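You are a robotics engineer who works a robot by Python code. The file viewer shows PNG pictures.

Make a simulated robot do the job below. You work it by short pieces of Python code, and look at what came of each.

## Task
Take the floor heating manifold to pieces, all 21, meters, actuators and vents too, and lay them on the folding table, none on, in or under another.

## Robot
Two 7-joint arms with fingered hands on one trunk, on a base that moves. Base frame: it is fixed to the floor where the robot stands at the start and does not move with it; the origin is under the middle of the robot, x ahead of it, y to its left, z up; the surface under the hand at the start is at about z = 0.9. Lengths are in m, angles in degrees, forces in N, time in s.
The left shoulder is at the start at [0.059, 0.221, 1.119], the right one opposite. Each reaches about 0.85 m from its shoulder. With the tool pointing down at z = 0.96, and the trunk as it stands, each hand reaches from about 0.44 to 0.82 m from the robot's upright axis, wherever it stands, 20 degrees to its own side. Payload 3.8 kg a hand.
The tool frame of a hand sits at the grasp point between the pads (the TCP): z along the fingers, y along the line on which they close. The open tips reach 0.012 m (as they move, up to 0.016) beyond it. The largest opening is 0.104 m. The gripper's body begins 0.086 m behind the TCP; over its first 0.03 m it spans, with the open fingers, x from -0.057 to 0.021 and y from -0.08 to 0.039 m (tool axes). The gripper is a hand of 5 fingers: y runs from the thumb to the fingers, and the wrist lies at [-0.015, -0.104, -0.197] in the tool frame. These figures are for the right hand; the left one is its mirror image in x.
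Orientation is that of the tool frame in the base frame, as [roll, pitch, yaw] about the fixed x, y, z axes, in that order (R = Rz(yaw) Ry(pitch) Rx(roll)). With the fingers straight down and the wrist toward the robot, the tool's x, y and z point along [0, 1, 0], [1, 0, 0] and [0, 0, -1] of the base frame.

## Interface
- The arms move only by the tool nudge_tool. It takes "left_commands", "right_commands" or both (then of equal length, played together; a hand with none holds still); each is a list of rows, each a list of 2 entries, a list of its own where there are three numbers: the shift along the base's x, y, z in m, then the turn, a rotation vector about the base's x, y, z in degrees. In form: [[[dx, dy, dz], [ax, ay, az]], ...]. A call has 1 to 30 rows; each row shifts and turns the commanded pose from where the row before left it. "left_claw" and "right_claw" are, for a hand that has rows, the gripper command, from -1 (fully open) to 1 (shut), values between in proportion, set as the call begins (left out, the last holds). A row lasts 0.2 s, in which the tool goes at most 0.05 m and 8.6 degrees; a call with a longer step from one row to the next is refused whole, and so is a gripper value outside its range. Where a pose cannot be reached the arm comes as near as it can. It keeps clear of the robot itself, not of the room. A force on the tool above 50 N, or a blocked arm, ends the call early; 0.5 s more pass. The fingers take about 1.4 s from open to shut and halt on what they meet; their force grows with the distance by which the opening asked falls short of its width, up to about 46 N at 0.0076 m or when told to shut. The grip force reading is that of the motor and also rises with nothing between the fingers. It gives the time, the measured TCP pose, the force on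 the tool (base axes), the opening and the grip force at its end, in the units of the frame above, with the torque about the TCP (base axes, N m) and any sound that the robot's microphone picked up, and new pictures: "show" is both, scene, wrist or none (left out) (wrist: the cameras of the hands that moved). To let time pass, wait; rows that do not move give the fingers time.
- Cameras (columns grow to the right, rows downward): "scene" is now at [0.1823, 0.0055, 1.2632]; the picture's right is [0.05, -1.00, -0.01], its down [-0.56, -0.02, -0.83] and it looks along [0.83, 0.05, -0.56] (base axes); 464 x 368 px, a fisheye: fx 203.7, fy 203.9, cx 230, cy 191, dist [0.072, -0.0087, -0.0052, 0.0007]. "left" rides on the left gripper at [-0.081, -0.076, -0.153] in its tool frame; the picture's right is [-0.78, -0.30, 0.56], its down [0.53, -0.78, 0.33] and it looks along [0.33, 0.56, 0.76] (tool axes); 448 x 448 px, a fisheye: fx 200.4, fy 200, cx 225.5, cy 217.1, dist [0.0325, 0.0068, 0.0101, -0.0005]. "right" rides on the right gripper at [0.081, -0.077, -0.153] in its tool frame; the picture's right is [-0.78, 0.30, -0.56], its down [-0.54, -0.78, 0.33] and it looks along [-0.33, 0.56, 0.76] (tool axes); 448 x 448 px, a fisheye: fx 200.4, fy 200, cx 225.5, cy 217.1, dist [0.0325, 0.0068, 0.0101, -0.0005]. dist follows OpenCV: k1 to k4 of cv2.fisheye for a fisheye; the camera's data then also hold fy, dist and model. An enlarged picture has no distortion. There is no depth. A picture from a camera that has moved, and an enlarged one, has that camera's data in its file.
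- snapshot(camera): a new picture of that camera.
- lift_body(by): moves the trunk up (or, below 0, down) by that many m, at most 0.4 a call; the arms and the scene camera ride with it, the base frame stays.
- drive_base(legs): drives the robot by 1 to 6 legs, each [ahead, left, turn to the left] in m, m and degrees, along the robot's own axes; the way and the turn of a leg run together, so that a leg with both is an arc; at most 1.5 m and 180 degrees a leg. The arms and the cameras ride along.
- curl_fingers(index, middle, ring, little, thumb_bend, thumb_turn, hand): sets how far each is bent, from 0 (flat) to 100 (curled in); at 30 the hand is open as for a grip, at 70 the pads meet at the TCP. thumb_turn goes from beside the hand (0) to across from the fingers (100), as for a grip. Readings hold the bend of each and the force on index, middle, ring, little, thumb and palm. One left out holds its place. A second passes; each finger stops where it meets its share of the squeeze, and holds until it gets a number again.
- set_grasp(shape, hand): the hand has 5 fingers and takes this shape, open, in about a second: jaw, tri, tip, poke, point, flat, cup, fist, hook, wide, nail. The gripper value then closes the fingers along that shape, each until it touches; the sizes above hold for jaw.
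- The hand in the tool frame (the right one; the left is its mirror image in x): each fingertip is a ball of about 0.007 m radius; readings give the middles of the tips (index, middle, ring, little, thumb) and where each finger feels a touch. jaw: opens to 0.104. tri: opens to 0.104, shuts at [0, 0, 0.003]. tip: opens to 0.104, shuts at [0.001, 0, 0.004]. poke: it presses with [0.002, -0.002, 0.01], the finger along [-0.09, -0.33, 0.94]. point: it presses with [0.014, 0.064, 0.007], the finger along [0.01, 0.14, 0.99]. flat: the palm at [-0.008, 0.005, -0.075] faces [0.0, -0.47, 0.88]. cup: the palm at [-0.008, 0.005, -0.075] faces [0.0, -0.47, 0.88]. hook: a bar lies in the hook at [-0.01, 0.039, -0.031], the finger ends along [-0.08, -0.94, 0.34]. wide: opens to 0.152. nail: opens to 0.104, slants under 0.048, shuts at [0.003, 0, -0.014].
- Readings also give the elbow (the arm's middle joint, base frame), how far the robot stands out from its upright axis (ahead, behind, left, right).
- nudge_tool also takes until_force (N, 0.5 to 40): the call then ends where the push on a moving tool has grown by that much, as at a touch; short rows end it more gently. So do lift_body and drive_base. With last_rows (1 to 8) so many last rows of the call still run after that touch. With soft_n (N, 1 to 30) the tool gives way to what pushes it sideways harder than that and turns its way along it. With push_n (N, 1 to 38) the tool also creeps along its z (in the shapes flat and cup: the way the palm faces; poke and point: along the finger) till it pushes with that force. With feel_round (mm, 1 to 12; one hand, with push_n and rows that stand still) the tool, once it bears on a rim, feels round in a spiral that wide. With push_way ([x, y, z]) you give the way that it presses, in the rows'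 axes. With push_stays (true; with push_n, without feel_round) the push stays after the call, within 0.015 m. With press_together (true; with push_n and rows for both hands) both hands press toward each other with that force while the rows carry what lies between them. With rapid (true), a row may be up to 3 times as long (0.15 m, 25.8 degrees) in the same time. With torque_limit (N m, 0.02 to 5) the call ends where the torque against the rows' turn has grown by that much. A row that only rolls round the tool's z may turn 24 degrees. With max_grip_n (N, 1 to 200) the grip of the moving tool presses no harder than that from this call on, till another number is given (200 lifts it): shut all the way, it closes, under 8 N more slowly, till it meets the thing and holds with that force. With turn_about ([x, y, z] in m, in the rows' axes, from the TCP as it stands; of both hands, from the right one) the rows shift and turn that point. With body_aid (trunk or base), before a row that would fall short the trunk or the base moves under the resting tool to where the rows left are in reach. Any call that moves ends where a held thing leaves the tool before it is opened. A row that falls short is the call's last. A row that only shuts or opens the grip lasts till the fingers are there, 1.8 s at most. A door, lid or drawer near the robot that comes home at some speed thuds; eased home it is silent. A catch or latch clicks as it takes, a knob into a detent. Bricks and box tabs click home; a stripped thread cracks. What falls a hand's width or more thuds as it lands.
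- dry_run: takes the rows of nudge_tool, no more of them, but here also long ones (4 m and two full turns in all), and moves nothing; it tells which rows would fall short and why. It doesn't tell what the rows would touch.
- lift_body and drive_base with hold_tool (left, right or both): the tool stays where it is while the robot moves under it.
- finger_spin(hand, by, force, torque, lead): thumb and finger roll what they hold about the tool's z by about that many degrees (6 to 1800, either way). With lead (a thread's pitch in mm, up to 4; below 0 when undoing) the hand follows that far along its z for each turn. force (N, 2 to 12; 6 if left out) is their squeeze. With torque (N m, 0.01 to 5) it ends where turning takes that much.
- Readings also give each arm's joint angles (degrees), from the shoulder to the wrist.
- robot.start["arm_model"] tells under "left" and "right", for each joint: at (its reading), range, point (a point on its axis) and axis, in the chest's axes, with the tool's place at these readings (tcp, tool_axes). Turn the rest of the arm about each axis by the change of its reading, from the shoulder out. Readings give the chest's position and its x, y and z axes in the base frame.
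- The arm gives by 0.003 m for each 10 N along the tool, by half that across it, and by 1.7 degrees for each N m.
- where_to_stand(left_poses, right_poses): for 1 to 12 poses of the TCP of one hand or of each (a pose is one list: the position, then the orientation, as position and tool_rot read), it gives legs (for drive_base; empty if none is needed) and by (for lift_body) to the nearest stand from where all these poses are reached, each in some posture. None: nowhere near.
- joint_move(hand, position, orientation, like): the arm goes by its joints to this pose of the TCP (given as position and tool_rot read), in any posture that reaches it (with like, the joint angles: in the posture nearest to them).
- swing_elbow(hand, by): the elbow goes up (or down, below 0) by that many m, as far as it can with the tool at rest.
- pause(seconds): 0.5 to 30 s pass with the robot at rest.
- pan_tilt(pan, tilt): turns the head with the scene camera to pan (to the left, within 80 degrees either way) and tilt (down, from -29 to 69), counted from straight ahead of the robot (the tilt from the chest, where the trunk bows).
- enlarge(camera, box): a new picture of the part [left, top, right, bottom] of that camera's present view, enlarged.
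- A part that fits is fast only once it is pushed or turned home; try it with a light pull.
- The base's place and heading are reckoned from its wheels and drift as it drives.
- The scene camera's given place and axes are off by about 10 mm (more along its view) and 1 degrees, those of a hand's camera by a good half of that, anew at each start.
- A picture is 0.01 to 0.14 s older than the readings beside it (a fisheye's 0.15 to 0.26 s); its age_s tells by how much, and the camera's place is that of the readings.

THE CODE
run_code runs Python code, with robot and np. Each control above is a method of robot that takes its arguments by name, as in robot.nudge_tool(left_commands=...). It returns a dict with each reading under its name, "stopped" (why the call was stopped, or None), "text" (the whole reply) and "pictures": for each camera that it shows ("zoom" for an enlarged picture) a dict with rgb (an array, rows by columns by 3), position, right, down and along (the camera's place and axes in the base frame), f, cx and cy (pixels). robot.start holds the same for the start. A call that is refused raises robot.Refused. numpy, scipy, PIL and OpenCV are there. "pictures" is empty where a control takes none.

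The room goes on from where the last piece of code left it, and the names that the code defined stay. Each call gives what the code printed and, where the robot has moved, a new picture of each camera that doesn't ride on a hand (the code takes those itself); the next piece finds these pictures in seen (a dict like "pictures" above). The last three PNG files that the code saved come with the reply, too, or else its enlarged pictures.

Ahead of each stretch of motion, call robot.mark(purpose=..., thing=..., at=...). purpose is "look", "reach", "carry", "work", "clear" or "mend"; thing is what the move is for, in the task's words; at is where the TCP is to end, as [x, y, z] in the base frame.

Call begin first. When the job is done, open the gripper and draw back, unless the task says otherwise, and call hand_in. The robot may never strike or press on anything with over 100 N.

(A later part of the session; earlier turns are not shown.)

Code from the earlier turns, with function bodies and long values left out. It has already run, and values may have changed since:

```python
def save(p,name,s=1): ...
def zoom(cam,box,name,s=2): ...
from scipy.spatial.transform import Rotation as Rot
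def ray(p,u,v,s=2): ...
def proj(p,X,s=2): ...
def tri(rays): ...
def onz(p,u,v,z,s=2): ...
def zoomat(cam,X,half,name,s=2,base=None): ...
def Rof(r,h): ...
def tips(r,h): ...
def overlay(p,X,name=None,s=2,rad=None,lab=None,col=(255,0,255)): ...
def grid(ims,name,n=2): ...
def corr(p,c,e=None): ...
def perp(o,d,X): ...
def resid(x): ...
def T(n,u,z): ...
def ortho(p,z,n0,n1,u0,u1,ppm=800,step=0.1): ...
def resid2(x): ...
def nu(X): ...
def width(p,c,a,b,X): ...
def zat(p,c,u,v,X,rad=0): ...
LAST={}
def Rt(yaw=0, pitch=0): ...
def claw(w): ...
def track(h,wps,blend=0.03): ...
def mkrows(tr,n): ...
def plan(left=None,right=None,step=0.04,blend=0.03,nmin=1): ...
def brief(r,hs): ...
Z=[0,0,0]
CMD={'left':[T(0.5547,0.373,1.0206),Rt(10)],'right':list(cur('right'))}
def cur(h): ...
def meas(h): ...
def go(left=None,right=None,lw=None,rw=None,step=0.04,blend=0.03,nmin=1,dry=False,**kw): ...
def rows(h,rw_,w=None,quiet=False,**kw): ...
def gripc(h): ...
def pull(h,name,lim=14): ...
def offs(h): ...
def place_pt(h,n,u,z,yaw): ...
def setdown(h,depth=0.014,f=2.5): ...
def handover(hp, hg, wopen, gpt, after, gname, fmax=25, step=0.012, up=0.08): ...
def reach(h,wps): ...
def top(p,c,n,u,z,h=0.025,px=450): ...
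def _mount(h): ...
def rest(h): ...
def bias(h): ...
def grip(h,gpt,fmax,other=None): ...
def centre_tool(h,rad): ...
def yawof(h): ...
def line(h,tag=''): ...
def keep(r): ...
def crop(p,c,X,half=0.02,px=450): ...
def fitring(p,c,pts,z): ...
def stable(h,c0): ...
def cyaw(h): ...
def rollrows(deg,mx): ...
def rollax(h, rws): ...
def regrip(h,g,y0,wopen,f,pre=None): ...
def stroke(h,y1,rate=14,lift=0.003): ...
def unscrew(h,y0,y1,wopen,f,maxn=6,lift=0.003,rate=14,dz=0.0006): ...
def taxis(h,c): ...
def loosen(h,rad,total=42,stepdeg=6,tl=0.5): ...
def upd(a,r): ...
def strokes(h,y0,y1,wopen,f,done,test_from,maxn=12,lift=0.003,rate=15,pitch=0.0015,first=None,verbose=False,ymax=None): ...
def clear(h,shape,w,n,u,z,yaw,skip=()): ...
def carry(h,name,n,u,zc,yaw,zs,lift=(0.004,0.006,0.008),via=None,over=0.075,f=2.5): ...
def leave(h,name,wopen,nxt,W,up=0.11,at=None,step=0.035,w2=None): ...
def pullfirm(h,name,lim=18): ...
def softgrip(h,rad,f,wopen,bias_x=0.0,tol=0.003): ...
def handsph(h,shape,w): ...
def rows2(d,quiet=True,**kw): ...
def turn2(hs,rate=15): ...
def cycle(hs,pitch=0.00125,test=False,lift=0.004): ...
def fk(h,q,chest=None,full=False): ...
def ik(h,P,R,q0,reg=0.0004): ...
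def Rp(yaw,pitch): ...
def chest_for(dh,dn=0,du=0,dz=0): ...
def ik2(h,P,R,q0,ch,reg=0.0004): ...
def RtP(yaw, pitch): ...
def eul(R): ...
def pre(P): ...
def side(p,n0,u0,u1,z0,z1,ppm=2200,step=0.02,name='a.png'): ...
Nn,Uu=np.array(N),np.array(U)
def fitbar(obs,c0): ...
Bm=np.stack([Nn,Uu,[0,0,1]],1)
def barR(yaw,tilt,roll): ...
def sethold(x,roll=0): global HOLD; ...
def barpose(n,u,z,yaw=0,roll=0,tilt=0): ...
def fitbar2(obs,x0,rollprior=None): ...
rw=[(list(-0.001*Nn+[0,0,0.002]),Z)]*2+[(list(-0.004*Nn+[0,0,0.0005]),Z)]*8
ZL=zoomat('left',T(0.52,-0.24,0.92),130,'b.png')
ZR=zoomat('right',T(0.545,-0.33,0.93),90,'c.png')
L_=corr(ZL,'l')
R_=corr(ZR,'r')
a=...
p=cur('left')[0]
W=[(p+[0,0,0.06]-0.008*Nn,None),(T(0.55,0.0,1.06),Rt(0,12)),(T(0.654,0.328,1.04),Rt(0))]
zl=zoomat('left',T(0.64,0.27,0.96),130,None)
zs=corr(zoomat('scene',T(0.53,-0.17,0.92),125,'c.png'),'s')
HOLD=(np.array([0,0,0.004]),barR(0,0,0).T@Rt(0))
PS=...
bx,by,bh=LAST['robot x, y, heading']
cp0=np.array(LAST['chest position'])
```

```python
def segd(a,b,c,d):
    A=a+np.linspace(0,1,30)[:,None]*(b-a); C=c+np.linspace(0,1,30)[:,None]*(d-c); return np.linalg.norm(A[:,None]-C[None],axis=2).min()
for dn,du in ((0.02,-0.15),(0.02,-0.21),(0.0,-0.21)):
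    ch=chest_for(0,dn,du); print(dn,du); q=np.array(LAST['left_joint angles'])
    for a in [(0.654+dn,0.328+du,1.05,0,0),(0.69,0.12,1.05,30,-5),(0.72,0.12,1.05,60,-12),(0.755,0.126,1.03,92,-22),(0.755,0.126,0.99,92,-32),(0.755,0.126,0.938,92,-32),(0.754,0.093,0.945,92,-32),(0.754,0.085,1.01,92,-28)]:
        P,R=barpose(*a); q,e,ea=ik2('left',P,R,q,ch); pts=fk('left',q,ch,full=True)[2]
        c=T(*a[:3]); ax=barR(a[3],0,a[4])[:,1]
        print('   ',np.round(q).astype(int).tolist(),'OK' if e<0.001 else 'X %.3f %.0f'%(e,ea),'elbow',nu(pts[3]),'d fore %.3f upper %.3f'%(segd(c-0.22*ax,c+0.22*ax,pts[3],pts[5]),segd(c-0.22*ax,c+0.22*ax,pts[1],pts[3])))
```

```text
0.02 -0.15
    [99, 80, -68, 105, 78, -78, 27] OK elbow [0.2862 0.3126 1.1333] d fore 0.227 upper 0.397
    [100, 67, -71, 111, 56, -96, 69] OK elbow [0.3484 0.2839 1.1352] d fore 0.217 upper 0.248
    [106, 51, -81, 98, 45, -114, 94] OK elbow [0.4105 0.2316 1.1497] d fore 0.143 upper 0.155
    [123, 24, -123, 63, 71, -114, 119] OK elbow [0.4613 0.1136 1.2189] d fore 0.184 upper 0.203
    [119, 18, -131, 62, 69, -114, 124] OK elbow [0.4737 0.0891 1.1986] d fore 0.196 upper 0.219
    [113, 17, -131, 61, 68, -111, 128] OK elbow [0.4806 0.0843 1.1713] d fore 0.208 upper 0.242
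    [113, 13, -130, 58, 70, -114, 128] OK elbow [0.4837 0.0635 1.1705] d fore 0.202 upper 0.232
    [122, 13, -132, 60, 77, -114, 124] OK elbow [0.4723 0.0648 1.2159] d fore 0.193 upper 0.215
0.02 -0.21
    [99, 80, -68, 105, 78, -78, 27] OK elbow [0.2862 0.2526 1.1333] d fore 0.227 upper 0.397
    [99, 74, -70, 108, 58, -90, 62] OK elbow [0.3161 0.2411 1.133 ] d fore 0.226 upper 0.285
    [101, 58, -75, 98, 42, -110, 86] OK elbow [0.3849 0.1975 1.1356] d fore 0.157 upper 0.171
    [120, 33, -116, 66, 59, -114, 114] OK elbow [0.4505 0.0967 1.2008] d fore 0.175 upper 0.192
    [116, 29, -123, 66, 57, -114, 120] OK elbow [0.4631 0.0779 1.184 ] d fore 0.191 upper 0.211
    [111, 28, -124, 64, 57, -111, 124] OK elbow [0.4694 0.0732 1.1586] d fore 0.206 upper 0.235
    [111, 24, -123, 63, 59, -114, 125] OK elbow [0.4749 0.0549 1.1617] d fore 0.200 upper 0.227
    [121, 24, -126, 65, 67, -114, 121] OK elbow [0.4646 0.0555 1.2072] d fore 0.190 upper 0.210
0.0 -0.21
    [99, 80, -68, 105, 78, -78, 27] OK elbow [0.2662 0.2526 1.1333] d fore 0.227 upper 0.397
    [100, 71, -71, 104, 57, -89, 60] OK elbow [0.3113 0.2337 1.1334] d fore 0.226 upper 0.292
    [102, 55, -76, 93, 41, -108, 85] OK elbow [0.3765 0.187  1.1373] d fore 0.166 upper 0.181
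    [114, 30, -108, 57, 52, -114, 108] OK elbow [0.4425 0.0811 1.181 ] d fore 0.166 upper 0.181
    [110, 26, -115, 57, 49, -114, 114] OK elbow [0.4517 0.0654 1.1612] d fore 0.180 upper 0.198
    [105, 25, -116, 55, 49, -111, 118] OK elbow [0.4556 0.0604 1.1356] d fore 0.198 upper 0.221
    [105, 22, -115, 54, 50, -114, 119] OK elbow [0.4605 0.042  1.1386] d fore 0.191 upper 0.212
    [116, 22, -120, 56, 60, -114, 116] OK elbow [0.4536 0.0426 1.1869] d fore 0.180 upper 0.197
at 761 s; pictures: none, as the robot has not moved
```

```python
r=go(left=[(T(0.653,0.3288,0.9555),Rt(0))],step=0.02)
if not r['stopped']:
    r=rows('left',[(Z,Z)]*4,w=0,max_grip_n=34,quiet=True); line('left','grip')
    F=np.array(LAST['left_ft_force'])
    if 0.018<LAST['left_gripper_width']<0.032 and np.linalg.norm(F)<6:
        robot.mark(purpose='carry',thing='flow bar',at=list(T(0.755,0.126,0.94)))
        r=rows('left',[([0,0,0.004],Z)]*5,soft_n=1.5,quiet=True); line('left','lift'); print(LAST['left_torque'],'Fu',np.array(LAST['left_ft_force'])@Uu)
ZL=zoomat('left',T(0.654,0.22,0.975),100,'a.png'); ZS=zoomat('scene',T(0.654,0.33,0.965),70,'b.png')
```

```text
t=762.9 stop=None
  left nuz=[0.6546 0.3285 0.954 ] yaw=-0.3 F=[0.8, 0.5, 0.3] T=[0.01, 0.02, 0.0] w=0.0624 gf=0.1 ff=[0.0, 0.1, 0.0, 0.0, 0.0, 0.0]
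  left joints allow a turn about the tool's z of: [170.0, -160.0]
grip t=765.6 None [0.654  0.3286 0.9547] yaw 0.0 F [2.9, 0.8, 1.1] Tz 0.15 w 0.02 [17.4, 16.7, 0.0, 0.0, 32.4] [-0.0104  0.0174  0.0056  0.018  -0.001  -0.0216] 
lift t=767.0 None [0.6561 0.3287 0.9726] yaw 0.1 F [-0.6, -0.8, -11.1] Tz 0.1 w 0.0195 [16.0, 16.3, 0.0, 0.1, 32.0] [-0.0102  0.0181  0.0056  0.018  -0.001  -0.0216] 
[0.08, -0.06, 0.1] Fu -0.9524171079267938
at 767 s; pictures: scene, a.png, b.png
```

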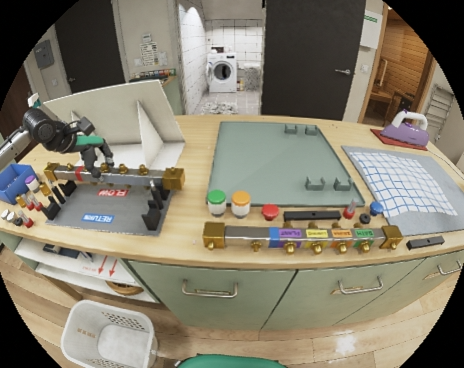

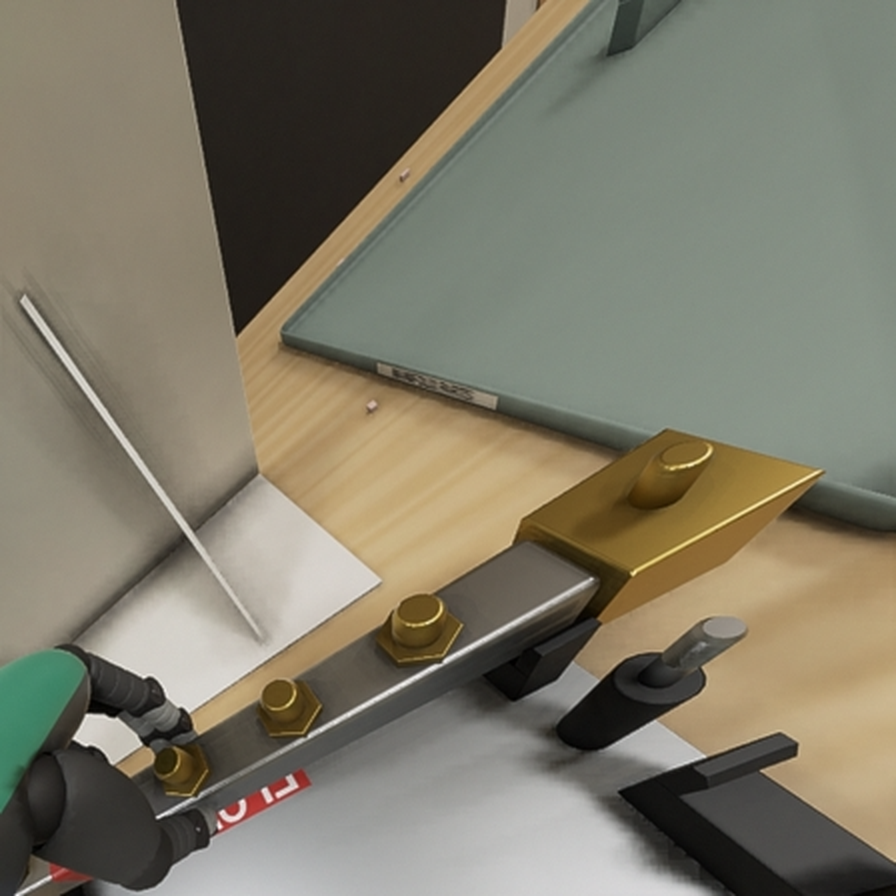

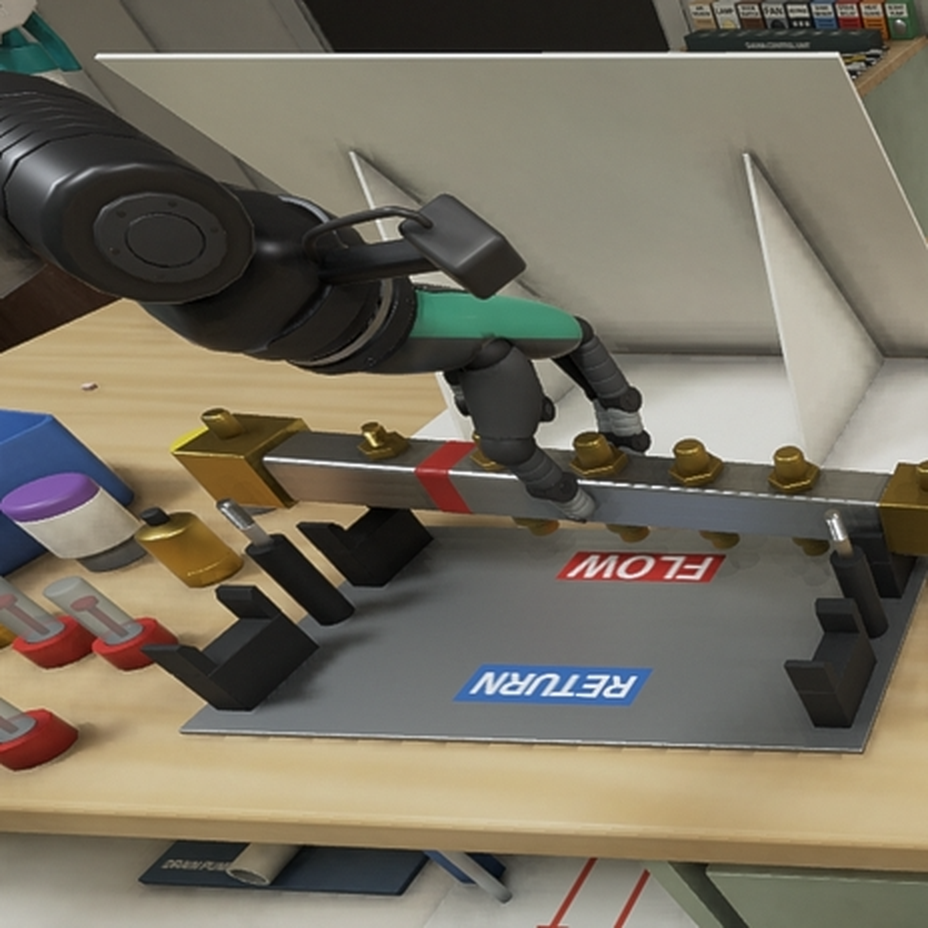

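```python
rw=[(list(-0.002*Uu+[0,0,0.001]),list(-1.0*Nn))]+[([0,0,0.004],list(-1.0*Nn))]*3+[([0,0,0.008],Z)]*3+[([0,0,0.004],Z)]
r=rows('left',rw,quiet=True); line('left','lift'); print(LAST['left_torque'])
ZL=zoomat('left',T(0.654,0.22,1.02),100,'a.png'); ZS=zoomat('scene',T(0.654,0.33,1.01),70,'b.png')
```

```text
lift t=769.8 None [0.6568 0.3264 1.015 ] yaw -0.1 F [0.1, -0.1, -9.7] Tz 0.03 w 0.0198 [18.8, 15.2, 0.0, 0.0, 32.1] [-0.0023  0.0181  0.011   0.0157 -0.0038 -0.0234] 
[0.05, -0.02, 0.03]
at 770 s; pictures: scene, a.png, b.png
```

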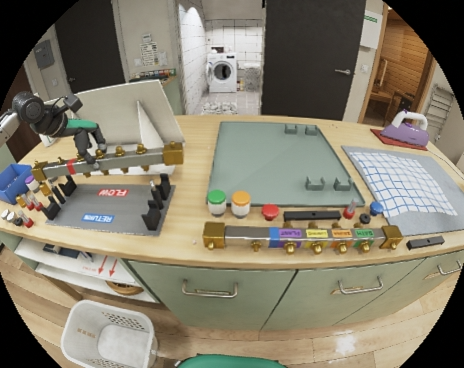

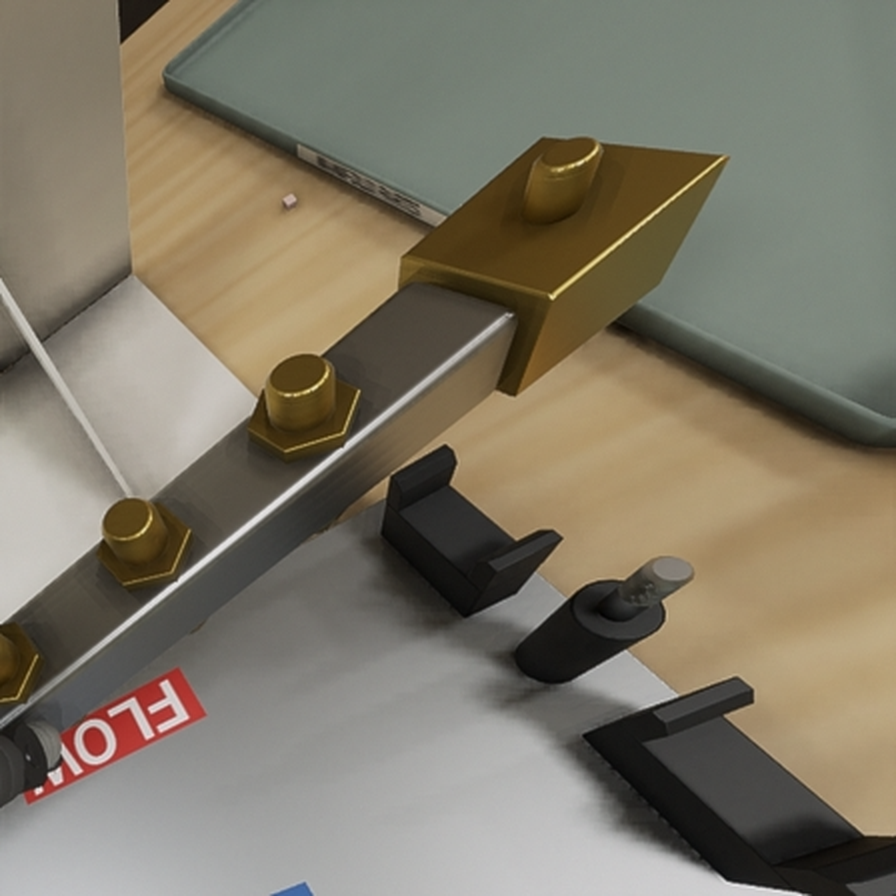

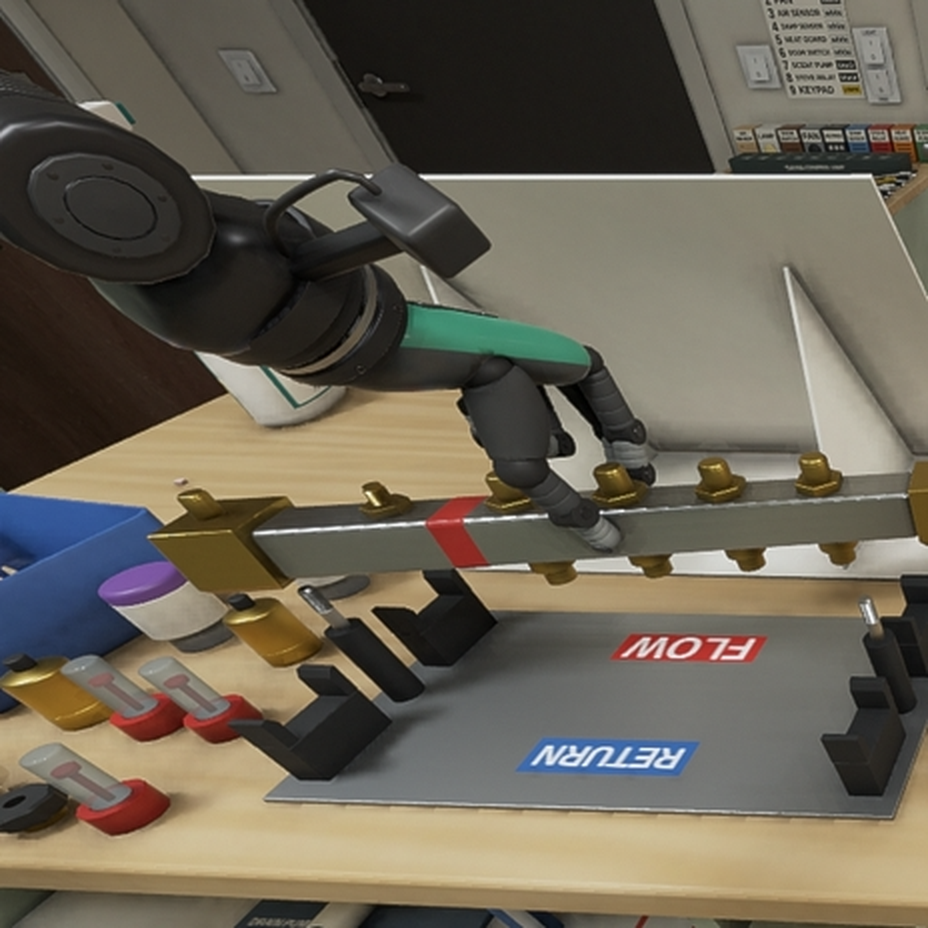

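```python
S_=corr(ZS,'s'); L_=corr(ZL,'l')
obs=[(S_,-0.121,0.033,(812,458)),(S_,-0.065,0.033,(710,463)),(S_,-0.009,0.033,(608,468)),(S_,0.203,0.034,(190,494)),(L_,-0.121,0.033,(299,375)),(L_,-0.065,0.033,(128,519)),(L_,-0.199,0.034,(571,155))]
x=fitbar2(obs,[0.655,0.326,1.01,10,0,0])
print(nu(tips(LAST,'left')[4]),nu(tips(LAST,'left')[0]),nu(tips(LAST,'left')[1]),LAST['left_touch'])
print(np.round(Rot.from_matrix(meas('left')[1]@Rt(0).T).as_rotvec(degrees=True)@Bm,1), nu(cur('left')[0]))
```

```text
[ 0.6538  0.3275  1.0107 10.6588  1.2686 -0.2489] [0.3 1.  1.1 1.1 0.9 1.  2.3]
[0.6334 0.3225 1.0127] [0.6749 0.3238 1.0114] [0.6725 0.3371 1.0108] [[-0.0021, 0.0136, 0.0041], [0.009, 0.0126, 0.0026], None, None, [-0.0031, -0.0197, 0.0029]]
[-3.8  0.1 -0.1] [0.653  0.3268 1.0165]
at 770 s; pictures: none, as the robot has not moved
```

```python
sethold(x)
W=[barpose(0.645,0.325,1.056,10.7,0)]
if go(left=W,dry=True):
    r=go(left=W,step=0.01); line('left')
    r=keep(robot.drive_base(legs=[[0.03,-0.19,0]])); print(r['stopped'],r['robot x, y, heading'],nu(np.array([*r['robot x, y, heading'][:2],0]))); line('left')
    for h in ('left','right'): CMD[h]=list(meas(h))
    print(LAST['left_joint angles'])
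p=robot.snapshot(camera='left')['pictures']['left']; save(p,'a.png',2)
zl=zoomat('left',T(0.72,0.08,0.9),130,None)
ortho(corr(zl,'l'),0.9,0.46,1.02,-0.06,0.30,ppm=1800,step=0.02).save('b.png')
```

```text
hold offset [ 0.0028 -0.0015  0.0043]
['every row is in reach']
t=771.3 stop=None
  left nuz=[0.6511 0.3244 1.0585] yaw=-0.1 F=[-0.4, 0.2, -10.0] T=[-0.1, -0.01, 0.01] w=0.0167 gf=34.5 ff=[14.0, 16.7, 0.1, 0.0, 29.4, 0.1]
  left_touch: [[-0.007, 0.0089, 0.0028], [0.0046, 0.0145, 0.0028], -, -, [0.0117, -0.0173, 0.0015]] | left joints allow a turn about the tool's z of: [110.0, -130.0]
 t=771.3 None [0.6511 0.3244 1.0585] yaw -0.1 F [-0.4, 0.2, -10.0] Tz 0.01 w 0.0167 [14.0, 16.7, 0.1, 0.0, 29.4] [-0.0091  0.0131  0.0037  0.0198  0.0142 -0.021 ] 
None [0.0422, -0.256, -21.9] [ 0.1237 -0.228   0.    ]
 t=773.6 None [0.6672 0.1341 1.0582] yaw 0.1 F [-0.3, 0.5, -10.2] Tz 0.01 w 0.0189 [16.8, 17.1, 0.0, 0.2, 32.2] [-0.005   0.0183  0.0088  0.0183  0.0023 -0.0228] 
[95.3, 81.4, -63.5, 104.0, 82.8, -76.5, 27.1]
at 774 s; pictures: scene, a.png, b.png
```

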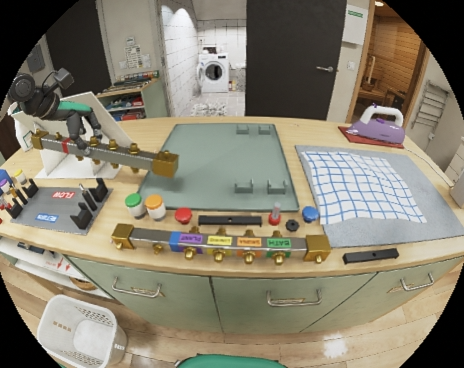

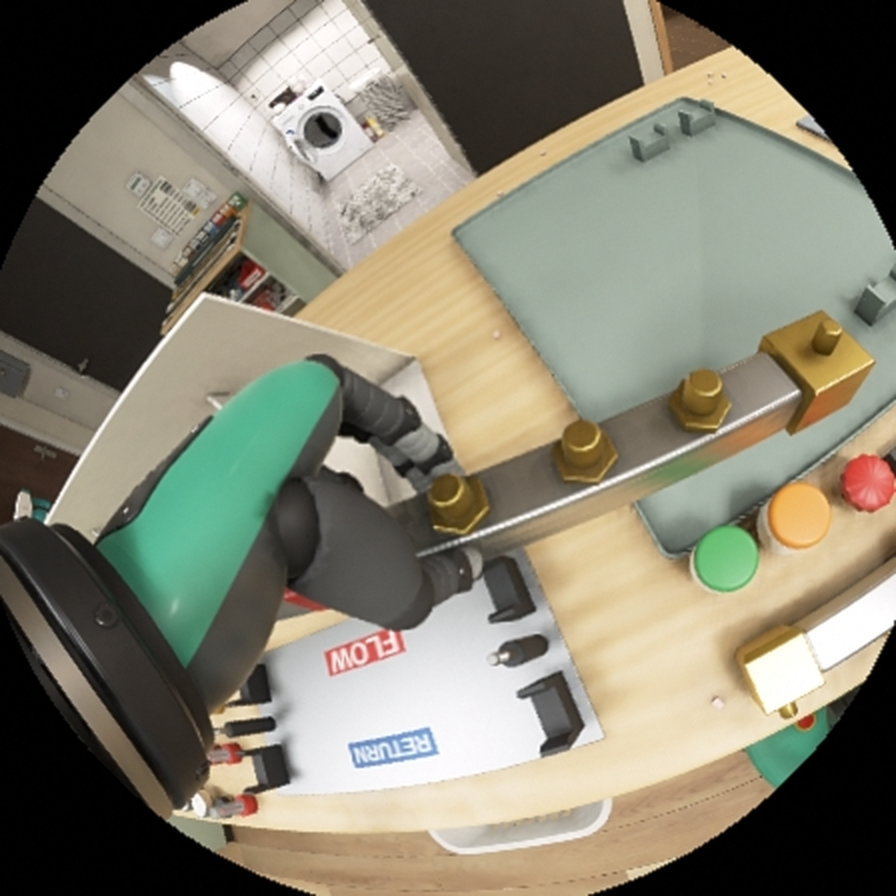

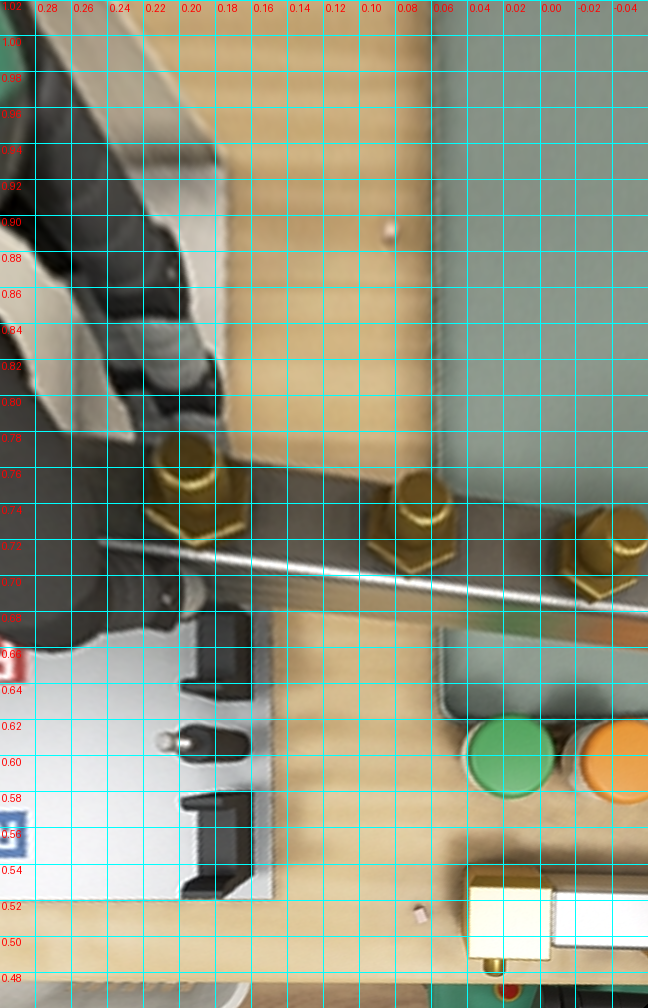

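```python
for k in range(5):
    r=keep(robot.pause(seconds=0.5)); line('left'); print('    ',np.array(LAST['left_fingertips'])[[0,1,4],2],LAST['left_touch'])
ZL=zoomat('left',T(0.66,0.03,1.07),110,'a.png'); ZS=zoomat('scene',T(0.667,0.134,1.06),85,'b.png')
```

```text
t=774.1 None [0.6679 0.1335 1.0589] yaw 0.1 F [0.7, -0.9, -10.6] Tz 0.02 w 0.0189 [16.8, 17.1, 0.0, 2.8, 32.3] [-0.005   0.0183  0.0088  0.0183  0.0023 -0.0228] 
     [0.0033 0.0032 0.0025] [[-0.0043, 0.0143, 0.0041], [0.0078, 0.0159, 0.0028], None, [0.0356, -0.0014, -0.0476], [0.0026, -0.0184, 0.0026]]
 t=774.6 None [0.668  0.1334 1.059 ] yaw 0.1 F [0.1, 0.2, -10.7] Tz -0.04 w 0.0189 [16.8, 17.2, 0.1, 2.8, 32.1] [-0.005   0.0183  0.0088  0.0183  0.0023 -0.0228] 
     [0.0033 0.0032 0.0025] [[-0.0041, 0.0147, 0.0044], [0.0087, 0.0148, 0.0032], None, [0.0358, -0.0007, -0.0462], [0.0035, -0.0175, 0.0028]]
 t=775.1 None [0.668  0.1333 1.059 ] yaw 0.1 F [0.3, -0.1, -9.4] Tz 0.02 w 0.0189 [16.7, 17.2, 0.0, 2.8, 32.2] [-0.005   0.0183  0.0088  0.0183  0.0023 -0.0228] 
     [0.0033 0.0032 0.0025] [[-0.0034, 0.0145, 0.0039], [0.0085, 0.0152, 0.003], None, [0.036, -0.0008, -0.0463], [0.0028, -0.0177, 0.0027]]
 t=775.6 None [0.668  0.1333 1.059 ] yaw 0.1 F [-0.7, -0.1, -10.2] Tz 0.04 w 0.0188 [17.2, 17.9, 0.0, 0.2, 32.4] [-0.005   0.0183  0.0064  0.0186  0.0023 -0.0228] 
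     [0.0033 0.0031 0.0025] [[-0.0041, 0.0135, 0.0045], [0.0066, 0.0146, 0.0031], None, None, [0.0036, -0.0179, 0.0026]]
 t=776.1 None [0.668  0.1334 1.059 ] yaw 0.1 F [-0.3, 0.0, -10.8] Tz 0.01 w 0.0188 [17.2, 17.9, 0.0, 0.2, 32.5] [-0.005   0.0183  0.0064  0.0186  0.0023 -0.0228] 
     [0.0033 0.0031 0.0025] [[-0.0045, 0.0142, 0.0043], [0.007, 0.0143, 0.0028], None, None, [0.0025, -0.0179, 0.004]]
at 776 s; pictures: scene, a.png, b.png
```

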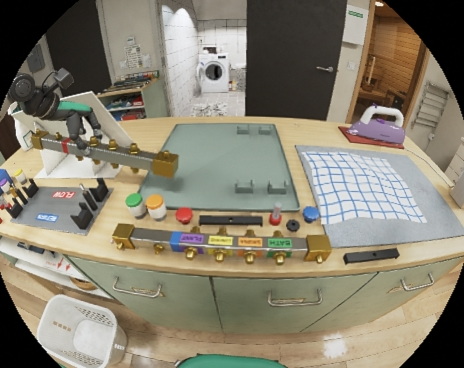

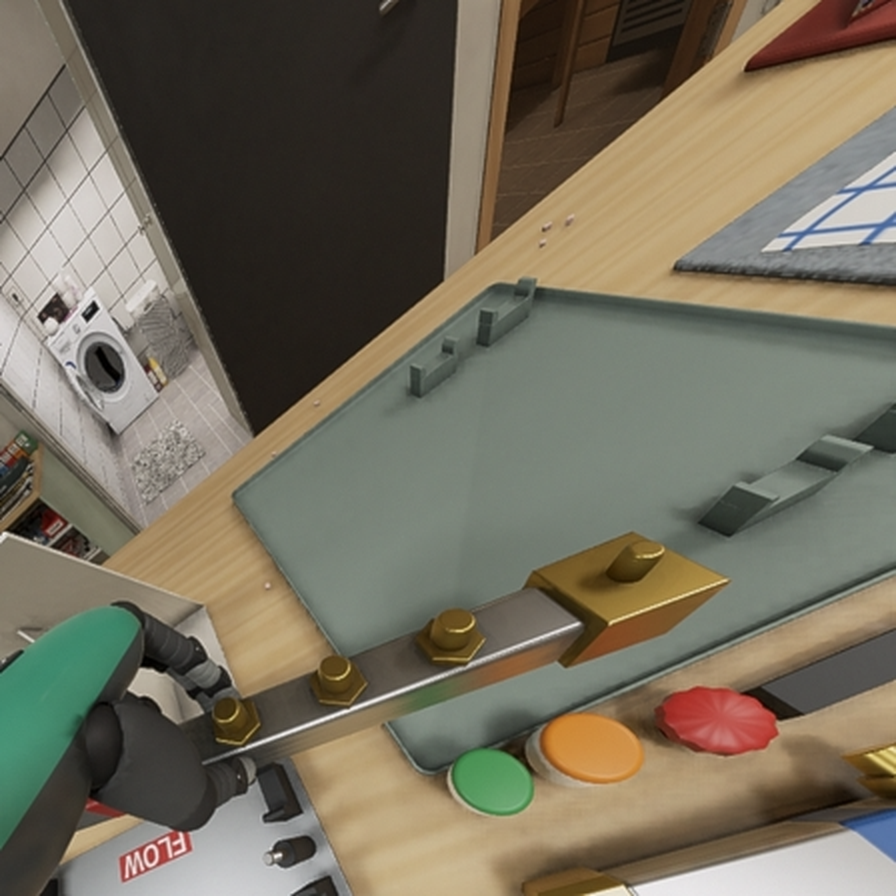

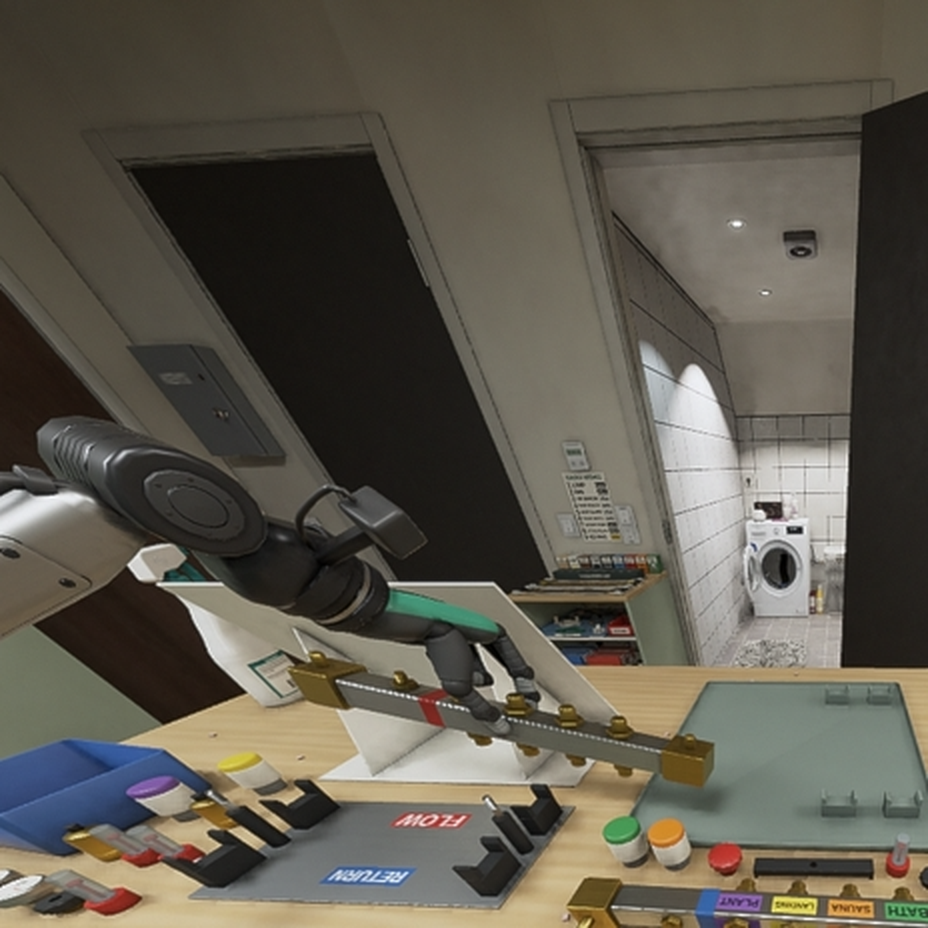

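```python
ZS=zoomat('scene',T(0.667,0.134,1.05),80,None); 
p=robot.snapshot(camera='scene')['pictures']['scene']
r=robot.enlarge(camera='scene',box=[25,85,185,245]); ZS=r['pictures']['zoom']; save(ZS,'a.png',2)
ZL=zoomat('left',T(0.66,0.05,1.06),100,'b.png')
```

```text
at 776 s; pictures: a.png, b.png
```

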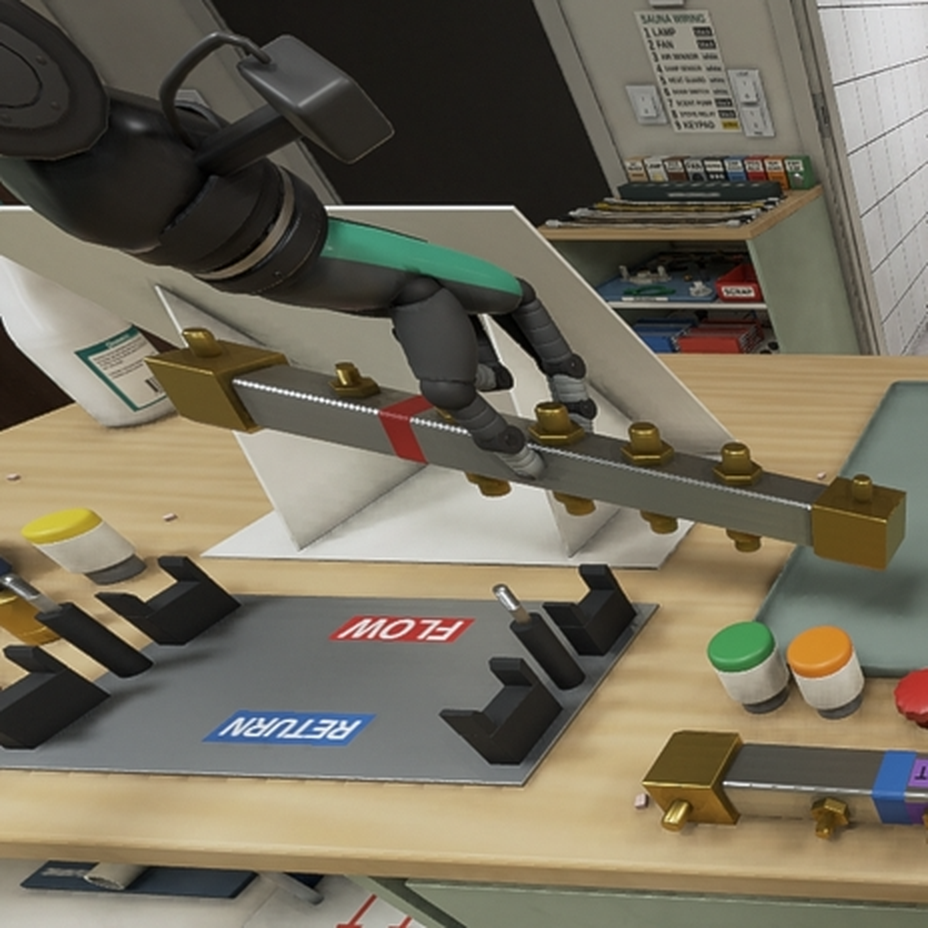

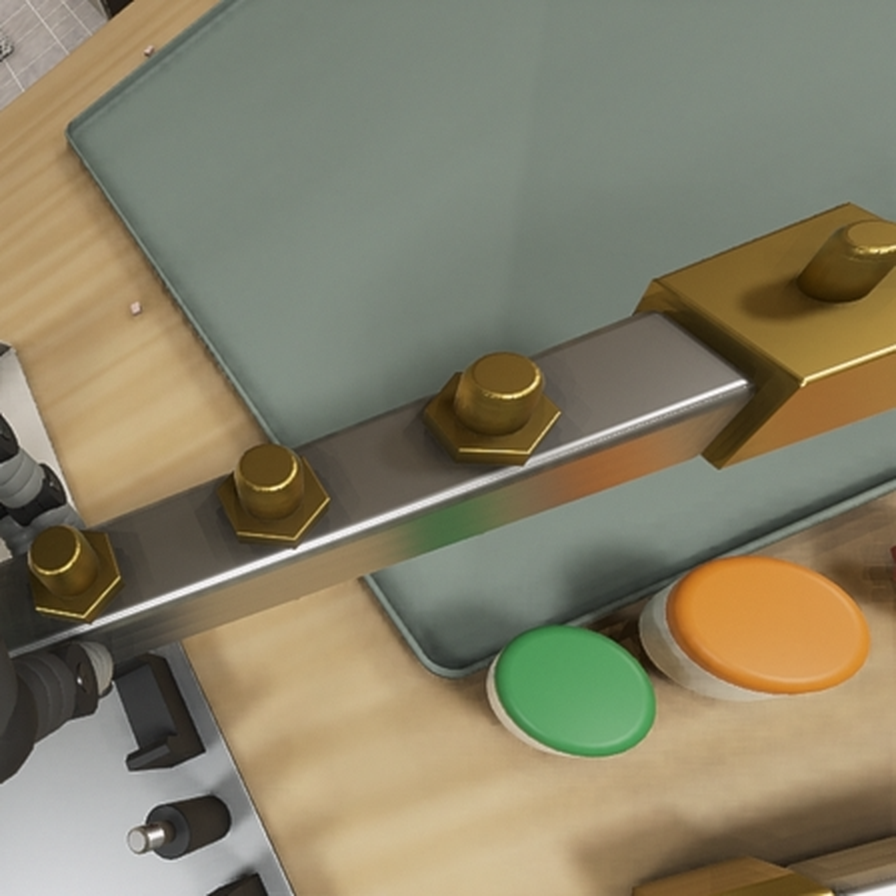

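```python
S_=corr(ZS,'s'); L_=corr(ZL,'l')
obs=[(S_,-0.121,0.033,(734,448)),(S_,-0.065,0.033,(643,428)),(S_,-0.009,0.033,(550,407)),(S_,0.203,0.034,(194,332)),(S_,-0.199,0.034,(862,480)),(L_,-0.009,0.033,(56,549)),(L_,-0.121,0.033,(506,374)),(L_,-0.065,0.033,(268,467)),(L_,-0.199,0.034,(876,237))]
x=fitbar2(obs,[0.667,0.134,1.055,-7,10,0]); sethold(x,0)
print(np.round(Rot.from_matrix(meas('left')[1]@Rt(0).T).as_rotvec(degrees=True)@Bm,1))
for roll in (-24,-30):
    W=[barpose(0.68,0.105,1.065,30,-3),barpose(0.745,0.105,1.05,88,-14)]
    W2=[barpose(0.755,0.122,0.99,92,roll),barpose(0.755,0.124,0.938,92,roll),barpose(0.754,0.088,0.945,92,roll)]
    go(left=W,dry=True); go(left=W+W2,dry=True,step=0.05)
q=np.array(LAST['left_joint angles'])
for P,R in W+W2:
    q,e,ea=ik('left',P,R,q); pts=fk('left',q,full=True)[2]; print(np.round(q),round(e,4),'elbow',nu(pts[3]),'wrist',nu(pts[5]))
```

```text
[ 0.6689  0.1382  1.0506 -4.2974 10.7002 -0.4245] [1.3 1.1 1.4 1.5 2.1 0.2 1.1 0.4 1.4]
hold offset [-0.0006 -0.0032  0.0091]
[-5.   0.3  0.1]
['every row is in reach']
['every row is in reach']
['every row is in reach']
['every row is in reach']
[ 96.  77. -63. 113.  66. -85.  74.] 0.0 elbow [0.2983 0.2666 1.1312] wrist [0.5508 0.0961 1.2563]
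[ 119.   43. -102.   85.   54. -114.  127.] 0.0 elbow [0.425  0.16   1.1944] wrist [ 0.6829 -0.0436  1.2156]
[ 116.   35. -117.   80.   49. -114.  135.] 0.0 elbow [0.4501 0.125  1.1813] wrist [ 0.7048 -0.0704  1.1077]
[ 110.   34. -118.   79.   48. -111.  140.] 0.0 elbow [0.456  0.1216 1.1579] wrist [ 0.7048 -0.0684  1.0557]
[ 111.   30. -118.   77.   51. -114.  141.] 0.0 elbow [0.4652 0.0998 1.1619] wrist [ 0.7038 -0.1044  1.0627]
at 776 s; pictures: scene
```

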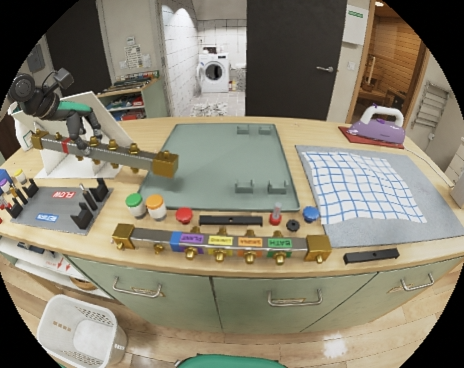

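```python
EASE=1.0
def mkrows(tr,n):
    ss,X,sl=tr; t=np.linspace(0,1,n+1); t=((1-EASE)*t+EASE*(3*t**2-2*t**3)); s=np.clip(t*ss[-1],0,ss[-1])
    Q=np.stack([np.interp(s,ss,X[:,k]) for k in range(3)],1); Rr=sl(s)
    return [[[float(v) for v in Q[i+1]-Q[i]],[float(v) for v in np.degrees((Rr[i+1]*Rr[i].inv()).as_rotvec())]] for i in range(n)]
robot.mark(purpose='carry',thing='flow bar',at=list(barpose(0.755,0.124,0.938,92,-26)[0]))
W=[barpose(0.69,0.11,1.062,32,-6,4),barpose(0.755,0.105,1.035,88,-22)]
if go(left=W,dry=True,nmin=26):
    r=go(left=W,nmin=26,blend=0.05); line('left'); print(LAST['left_torque'],LAST['left_joint angles'])
ZL=zoomat('left',T(0.86,0.10,1.04),100,'b.png')
p=robot.snapshot(camera='scene')['pictures']['scene']; print(proj(p,np.array([T(0.53,0.11,1.03),T(0.97,0.1,1.03)]),1))
ZS=zoomat('scene',T(0.66,0.11,1.0),70,'a.png')
```

```text
['every row is in reach']
t=781.8 stop=None
  left nuz=[0.7585 0.1    1.0432] yaw=92.7 F=[1.1, -0.1, -10.1] T=[-0.01, 0.02, 0.01] w=0.0176 gf=34.2 ff=[14.2, 15.8, 0.1, 0.0, 33.3, 0.0]
  left_touch: [[-0.0096, 0.0114, 0.0037], [0.0045, 0.0131, 0.0027], -, -, [0.0018, -0.0188, 0.0035]] | left joints allow a turn about the tool's z of: [240.0, -60.0]
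 t=781.8 None [0.7585 0.1    1.0432] yaw 92.7 F [1.1, -0.1, -10.1] Tz 0.01 w 0.0176 [14.2, 15.8, 0.1, 0.0, 33.3] [-0.0095  0.0163  0.0049  0.0167  0.0022 -0.0244] 
[-0.01, 0.02, 0.01] [114.8, 39.3, -103.3, 82.6, 46.8, -115.5, 127.3]
[[ 71.8116 194.9408]
 [150.8752 111.5594]]
at 782 s; pictures: scene, b.png, a.png
```

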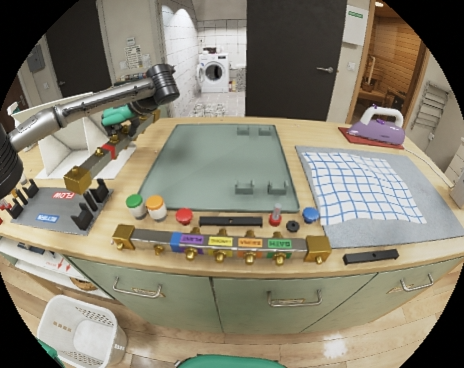

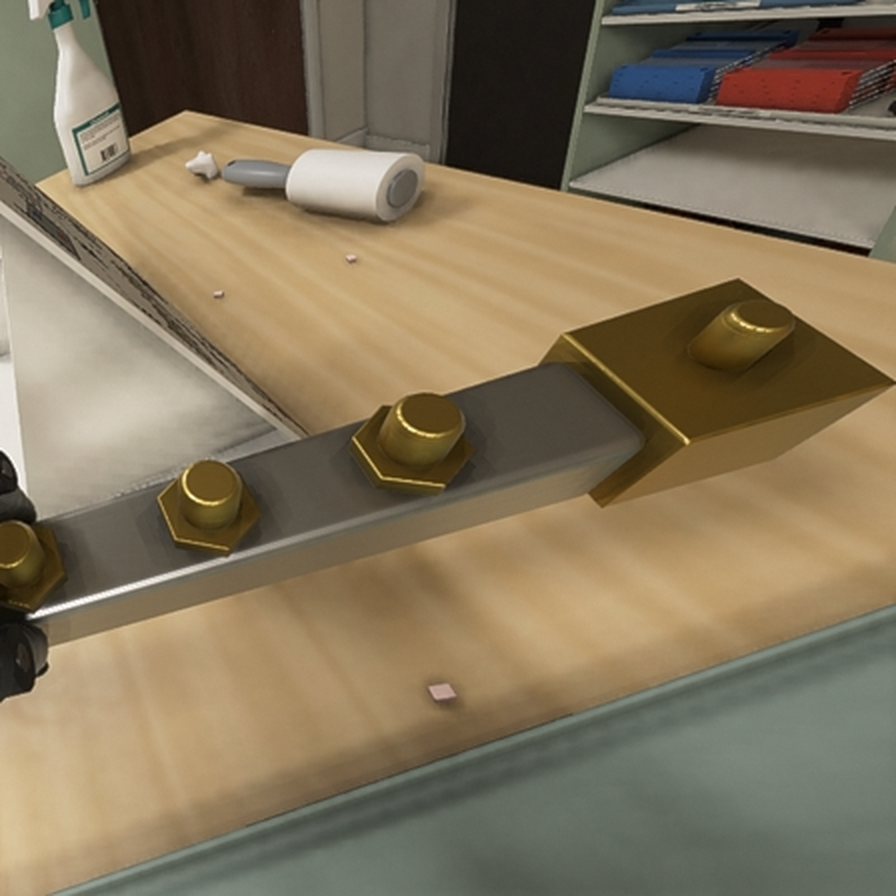

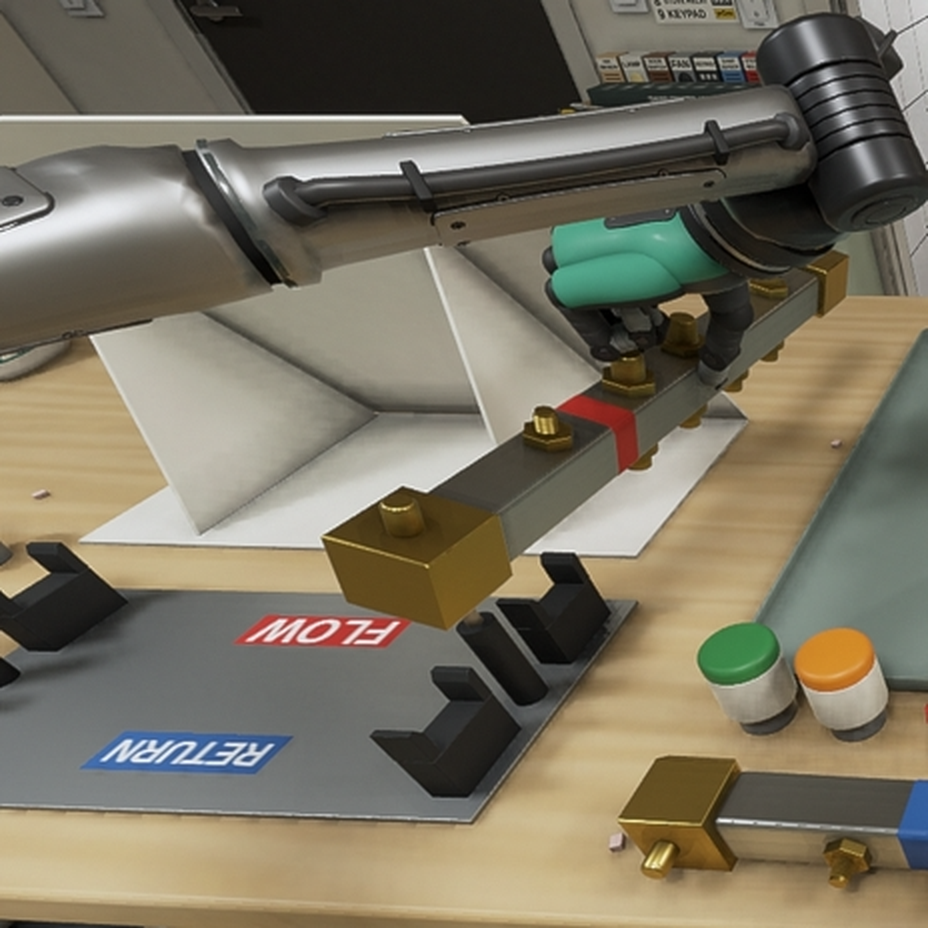

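```python
S_=corr(ZS,'s'); L_=corr(ZL,'l')
obs=[(S_,0.203,0.034,(398,504)),(S_,-0.009,0.033,(679,319)),(L_,-0.009,0.033,(11,541)),(L_,-0.121,0.033,(428,416)),(L_,-0.065,0.033,(210,479)),(L_,-0.199,0.034,(761,315))]
x=fitbar2(obs,[0.755,0.105,1.035,88,0,-22]); H_old=HOLD; sethold(x,x[5]); print(np.degrees(Rot.from_matrix(HOLD[1]@H_old[1].T).as_rotvec()))
# check the scene camera against known table points after the drive
for nm,uv in (('plate near right',(472,822)),('plate far right',(638,601)),('card near right',(639,555)),('card far right',(749,420))):
    o,d=ray(S_,*uv); print(nm,nu(o+d*(0.902-o[2])/d[2]))
```

```text
[  0.7569   0.1045   1.0316  87.3784   4.0324 -22.5641] [1.6 1.5 1.3 0.6 1.  1.8]
hold offset [ 0.0004 -0.001   0.0125]
[-3.4191  0.7189  2.2565]
plate near right [0.5214 0.1473 0.902 ]
plate far right [0.6916 0.1489 0.902 ]
card near right [0.7396 0.1735 0.902 ]
card far right [0.9298 0.1735 0.902 ]
at 782 s; pictures: none, as the robot has not moved
```

```python
W=[barpose(0.757,0.119,0.957,92,-31)]
print(nu(W[0][0]))
if go(left=W,dry=True,nmin=12):
    r=go(left=W,nmin=12); line('left'); print(LAST['left_torque'],LAST['left_joint angles'])
ZL=zoomat('left',T(0.85,0.11,0.965),100,'b.png')
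ZS=zoomat('scene',T(0.66,0.11,0.95),60,'a.png')
```

```text
[0.7582 0.113  0.9679]
['every row is in reach']
t=784.9 stop=None
  left nuz=[0.758  0.1127 0.969 ] yaw=99.4 F=[-1.0, 0.4, -10.2] T=[-0.02, 0.06, 0.0] w=0.0178 gf=34.1 ff=[14.1, 15.7, 0.0, 0.0, 34.5, 0.0]
  left_touch: [[-0.0103, 0.0117, 0.0038], [0.0095, 0.0137, 0.0029], -, -, [0.001, -0.0205, 0.0031]] | left joints allow a turn about the tool's z of: [290.0, -40.0]
 t=784.9 None [0.758  0.1127 0.969 ] yaw 99.4 F [-1.0, 0.4, -10.2] Tz 0.0 w 0.0178 [14.1, 15.7, 0.0, 0.0, 34.5] [-0.01    0.0165  0.0103  0.017   0.0009 -0.024 ] 
[-0.02, 0.06, 0.0] [111.6, 34.8, -116.3, 80.6, 46.4, -113.5, 142.0]
at 785 s; pictures: scene, b.png, a.png
```

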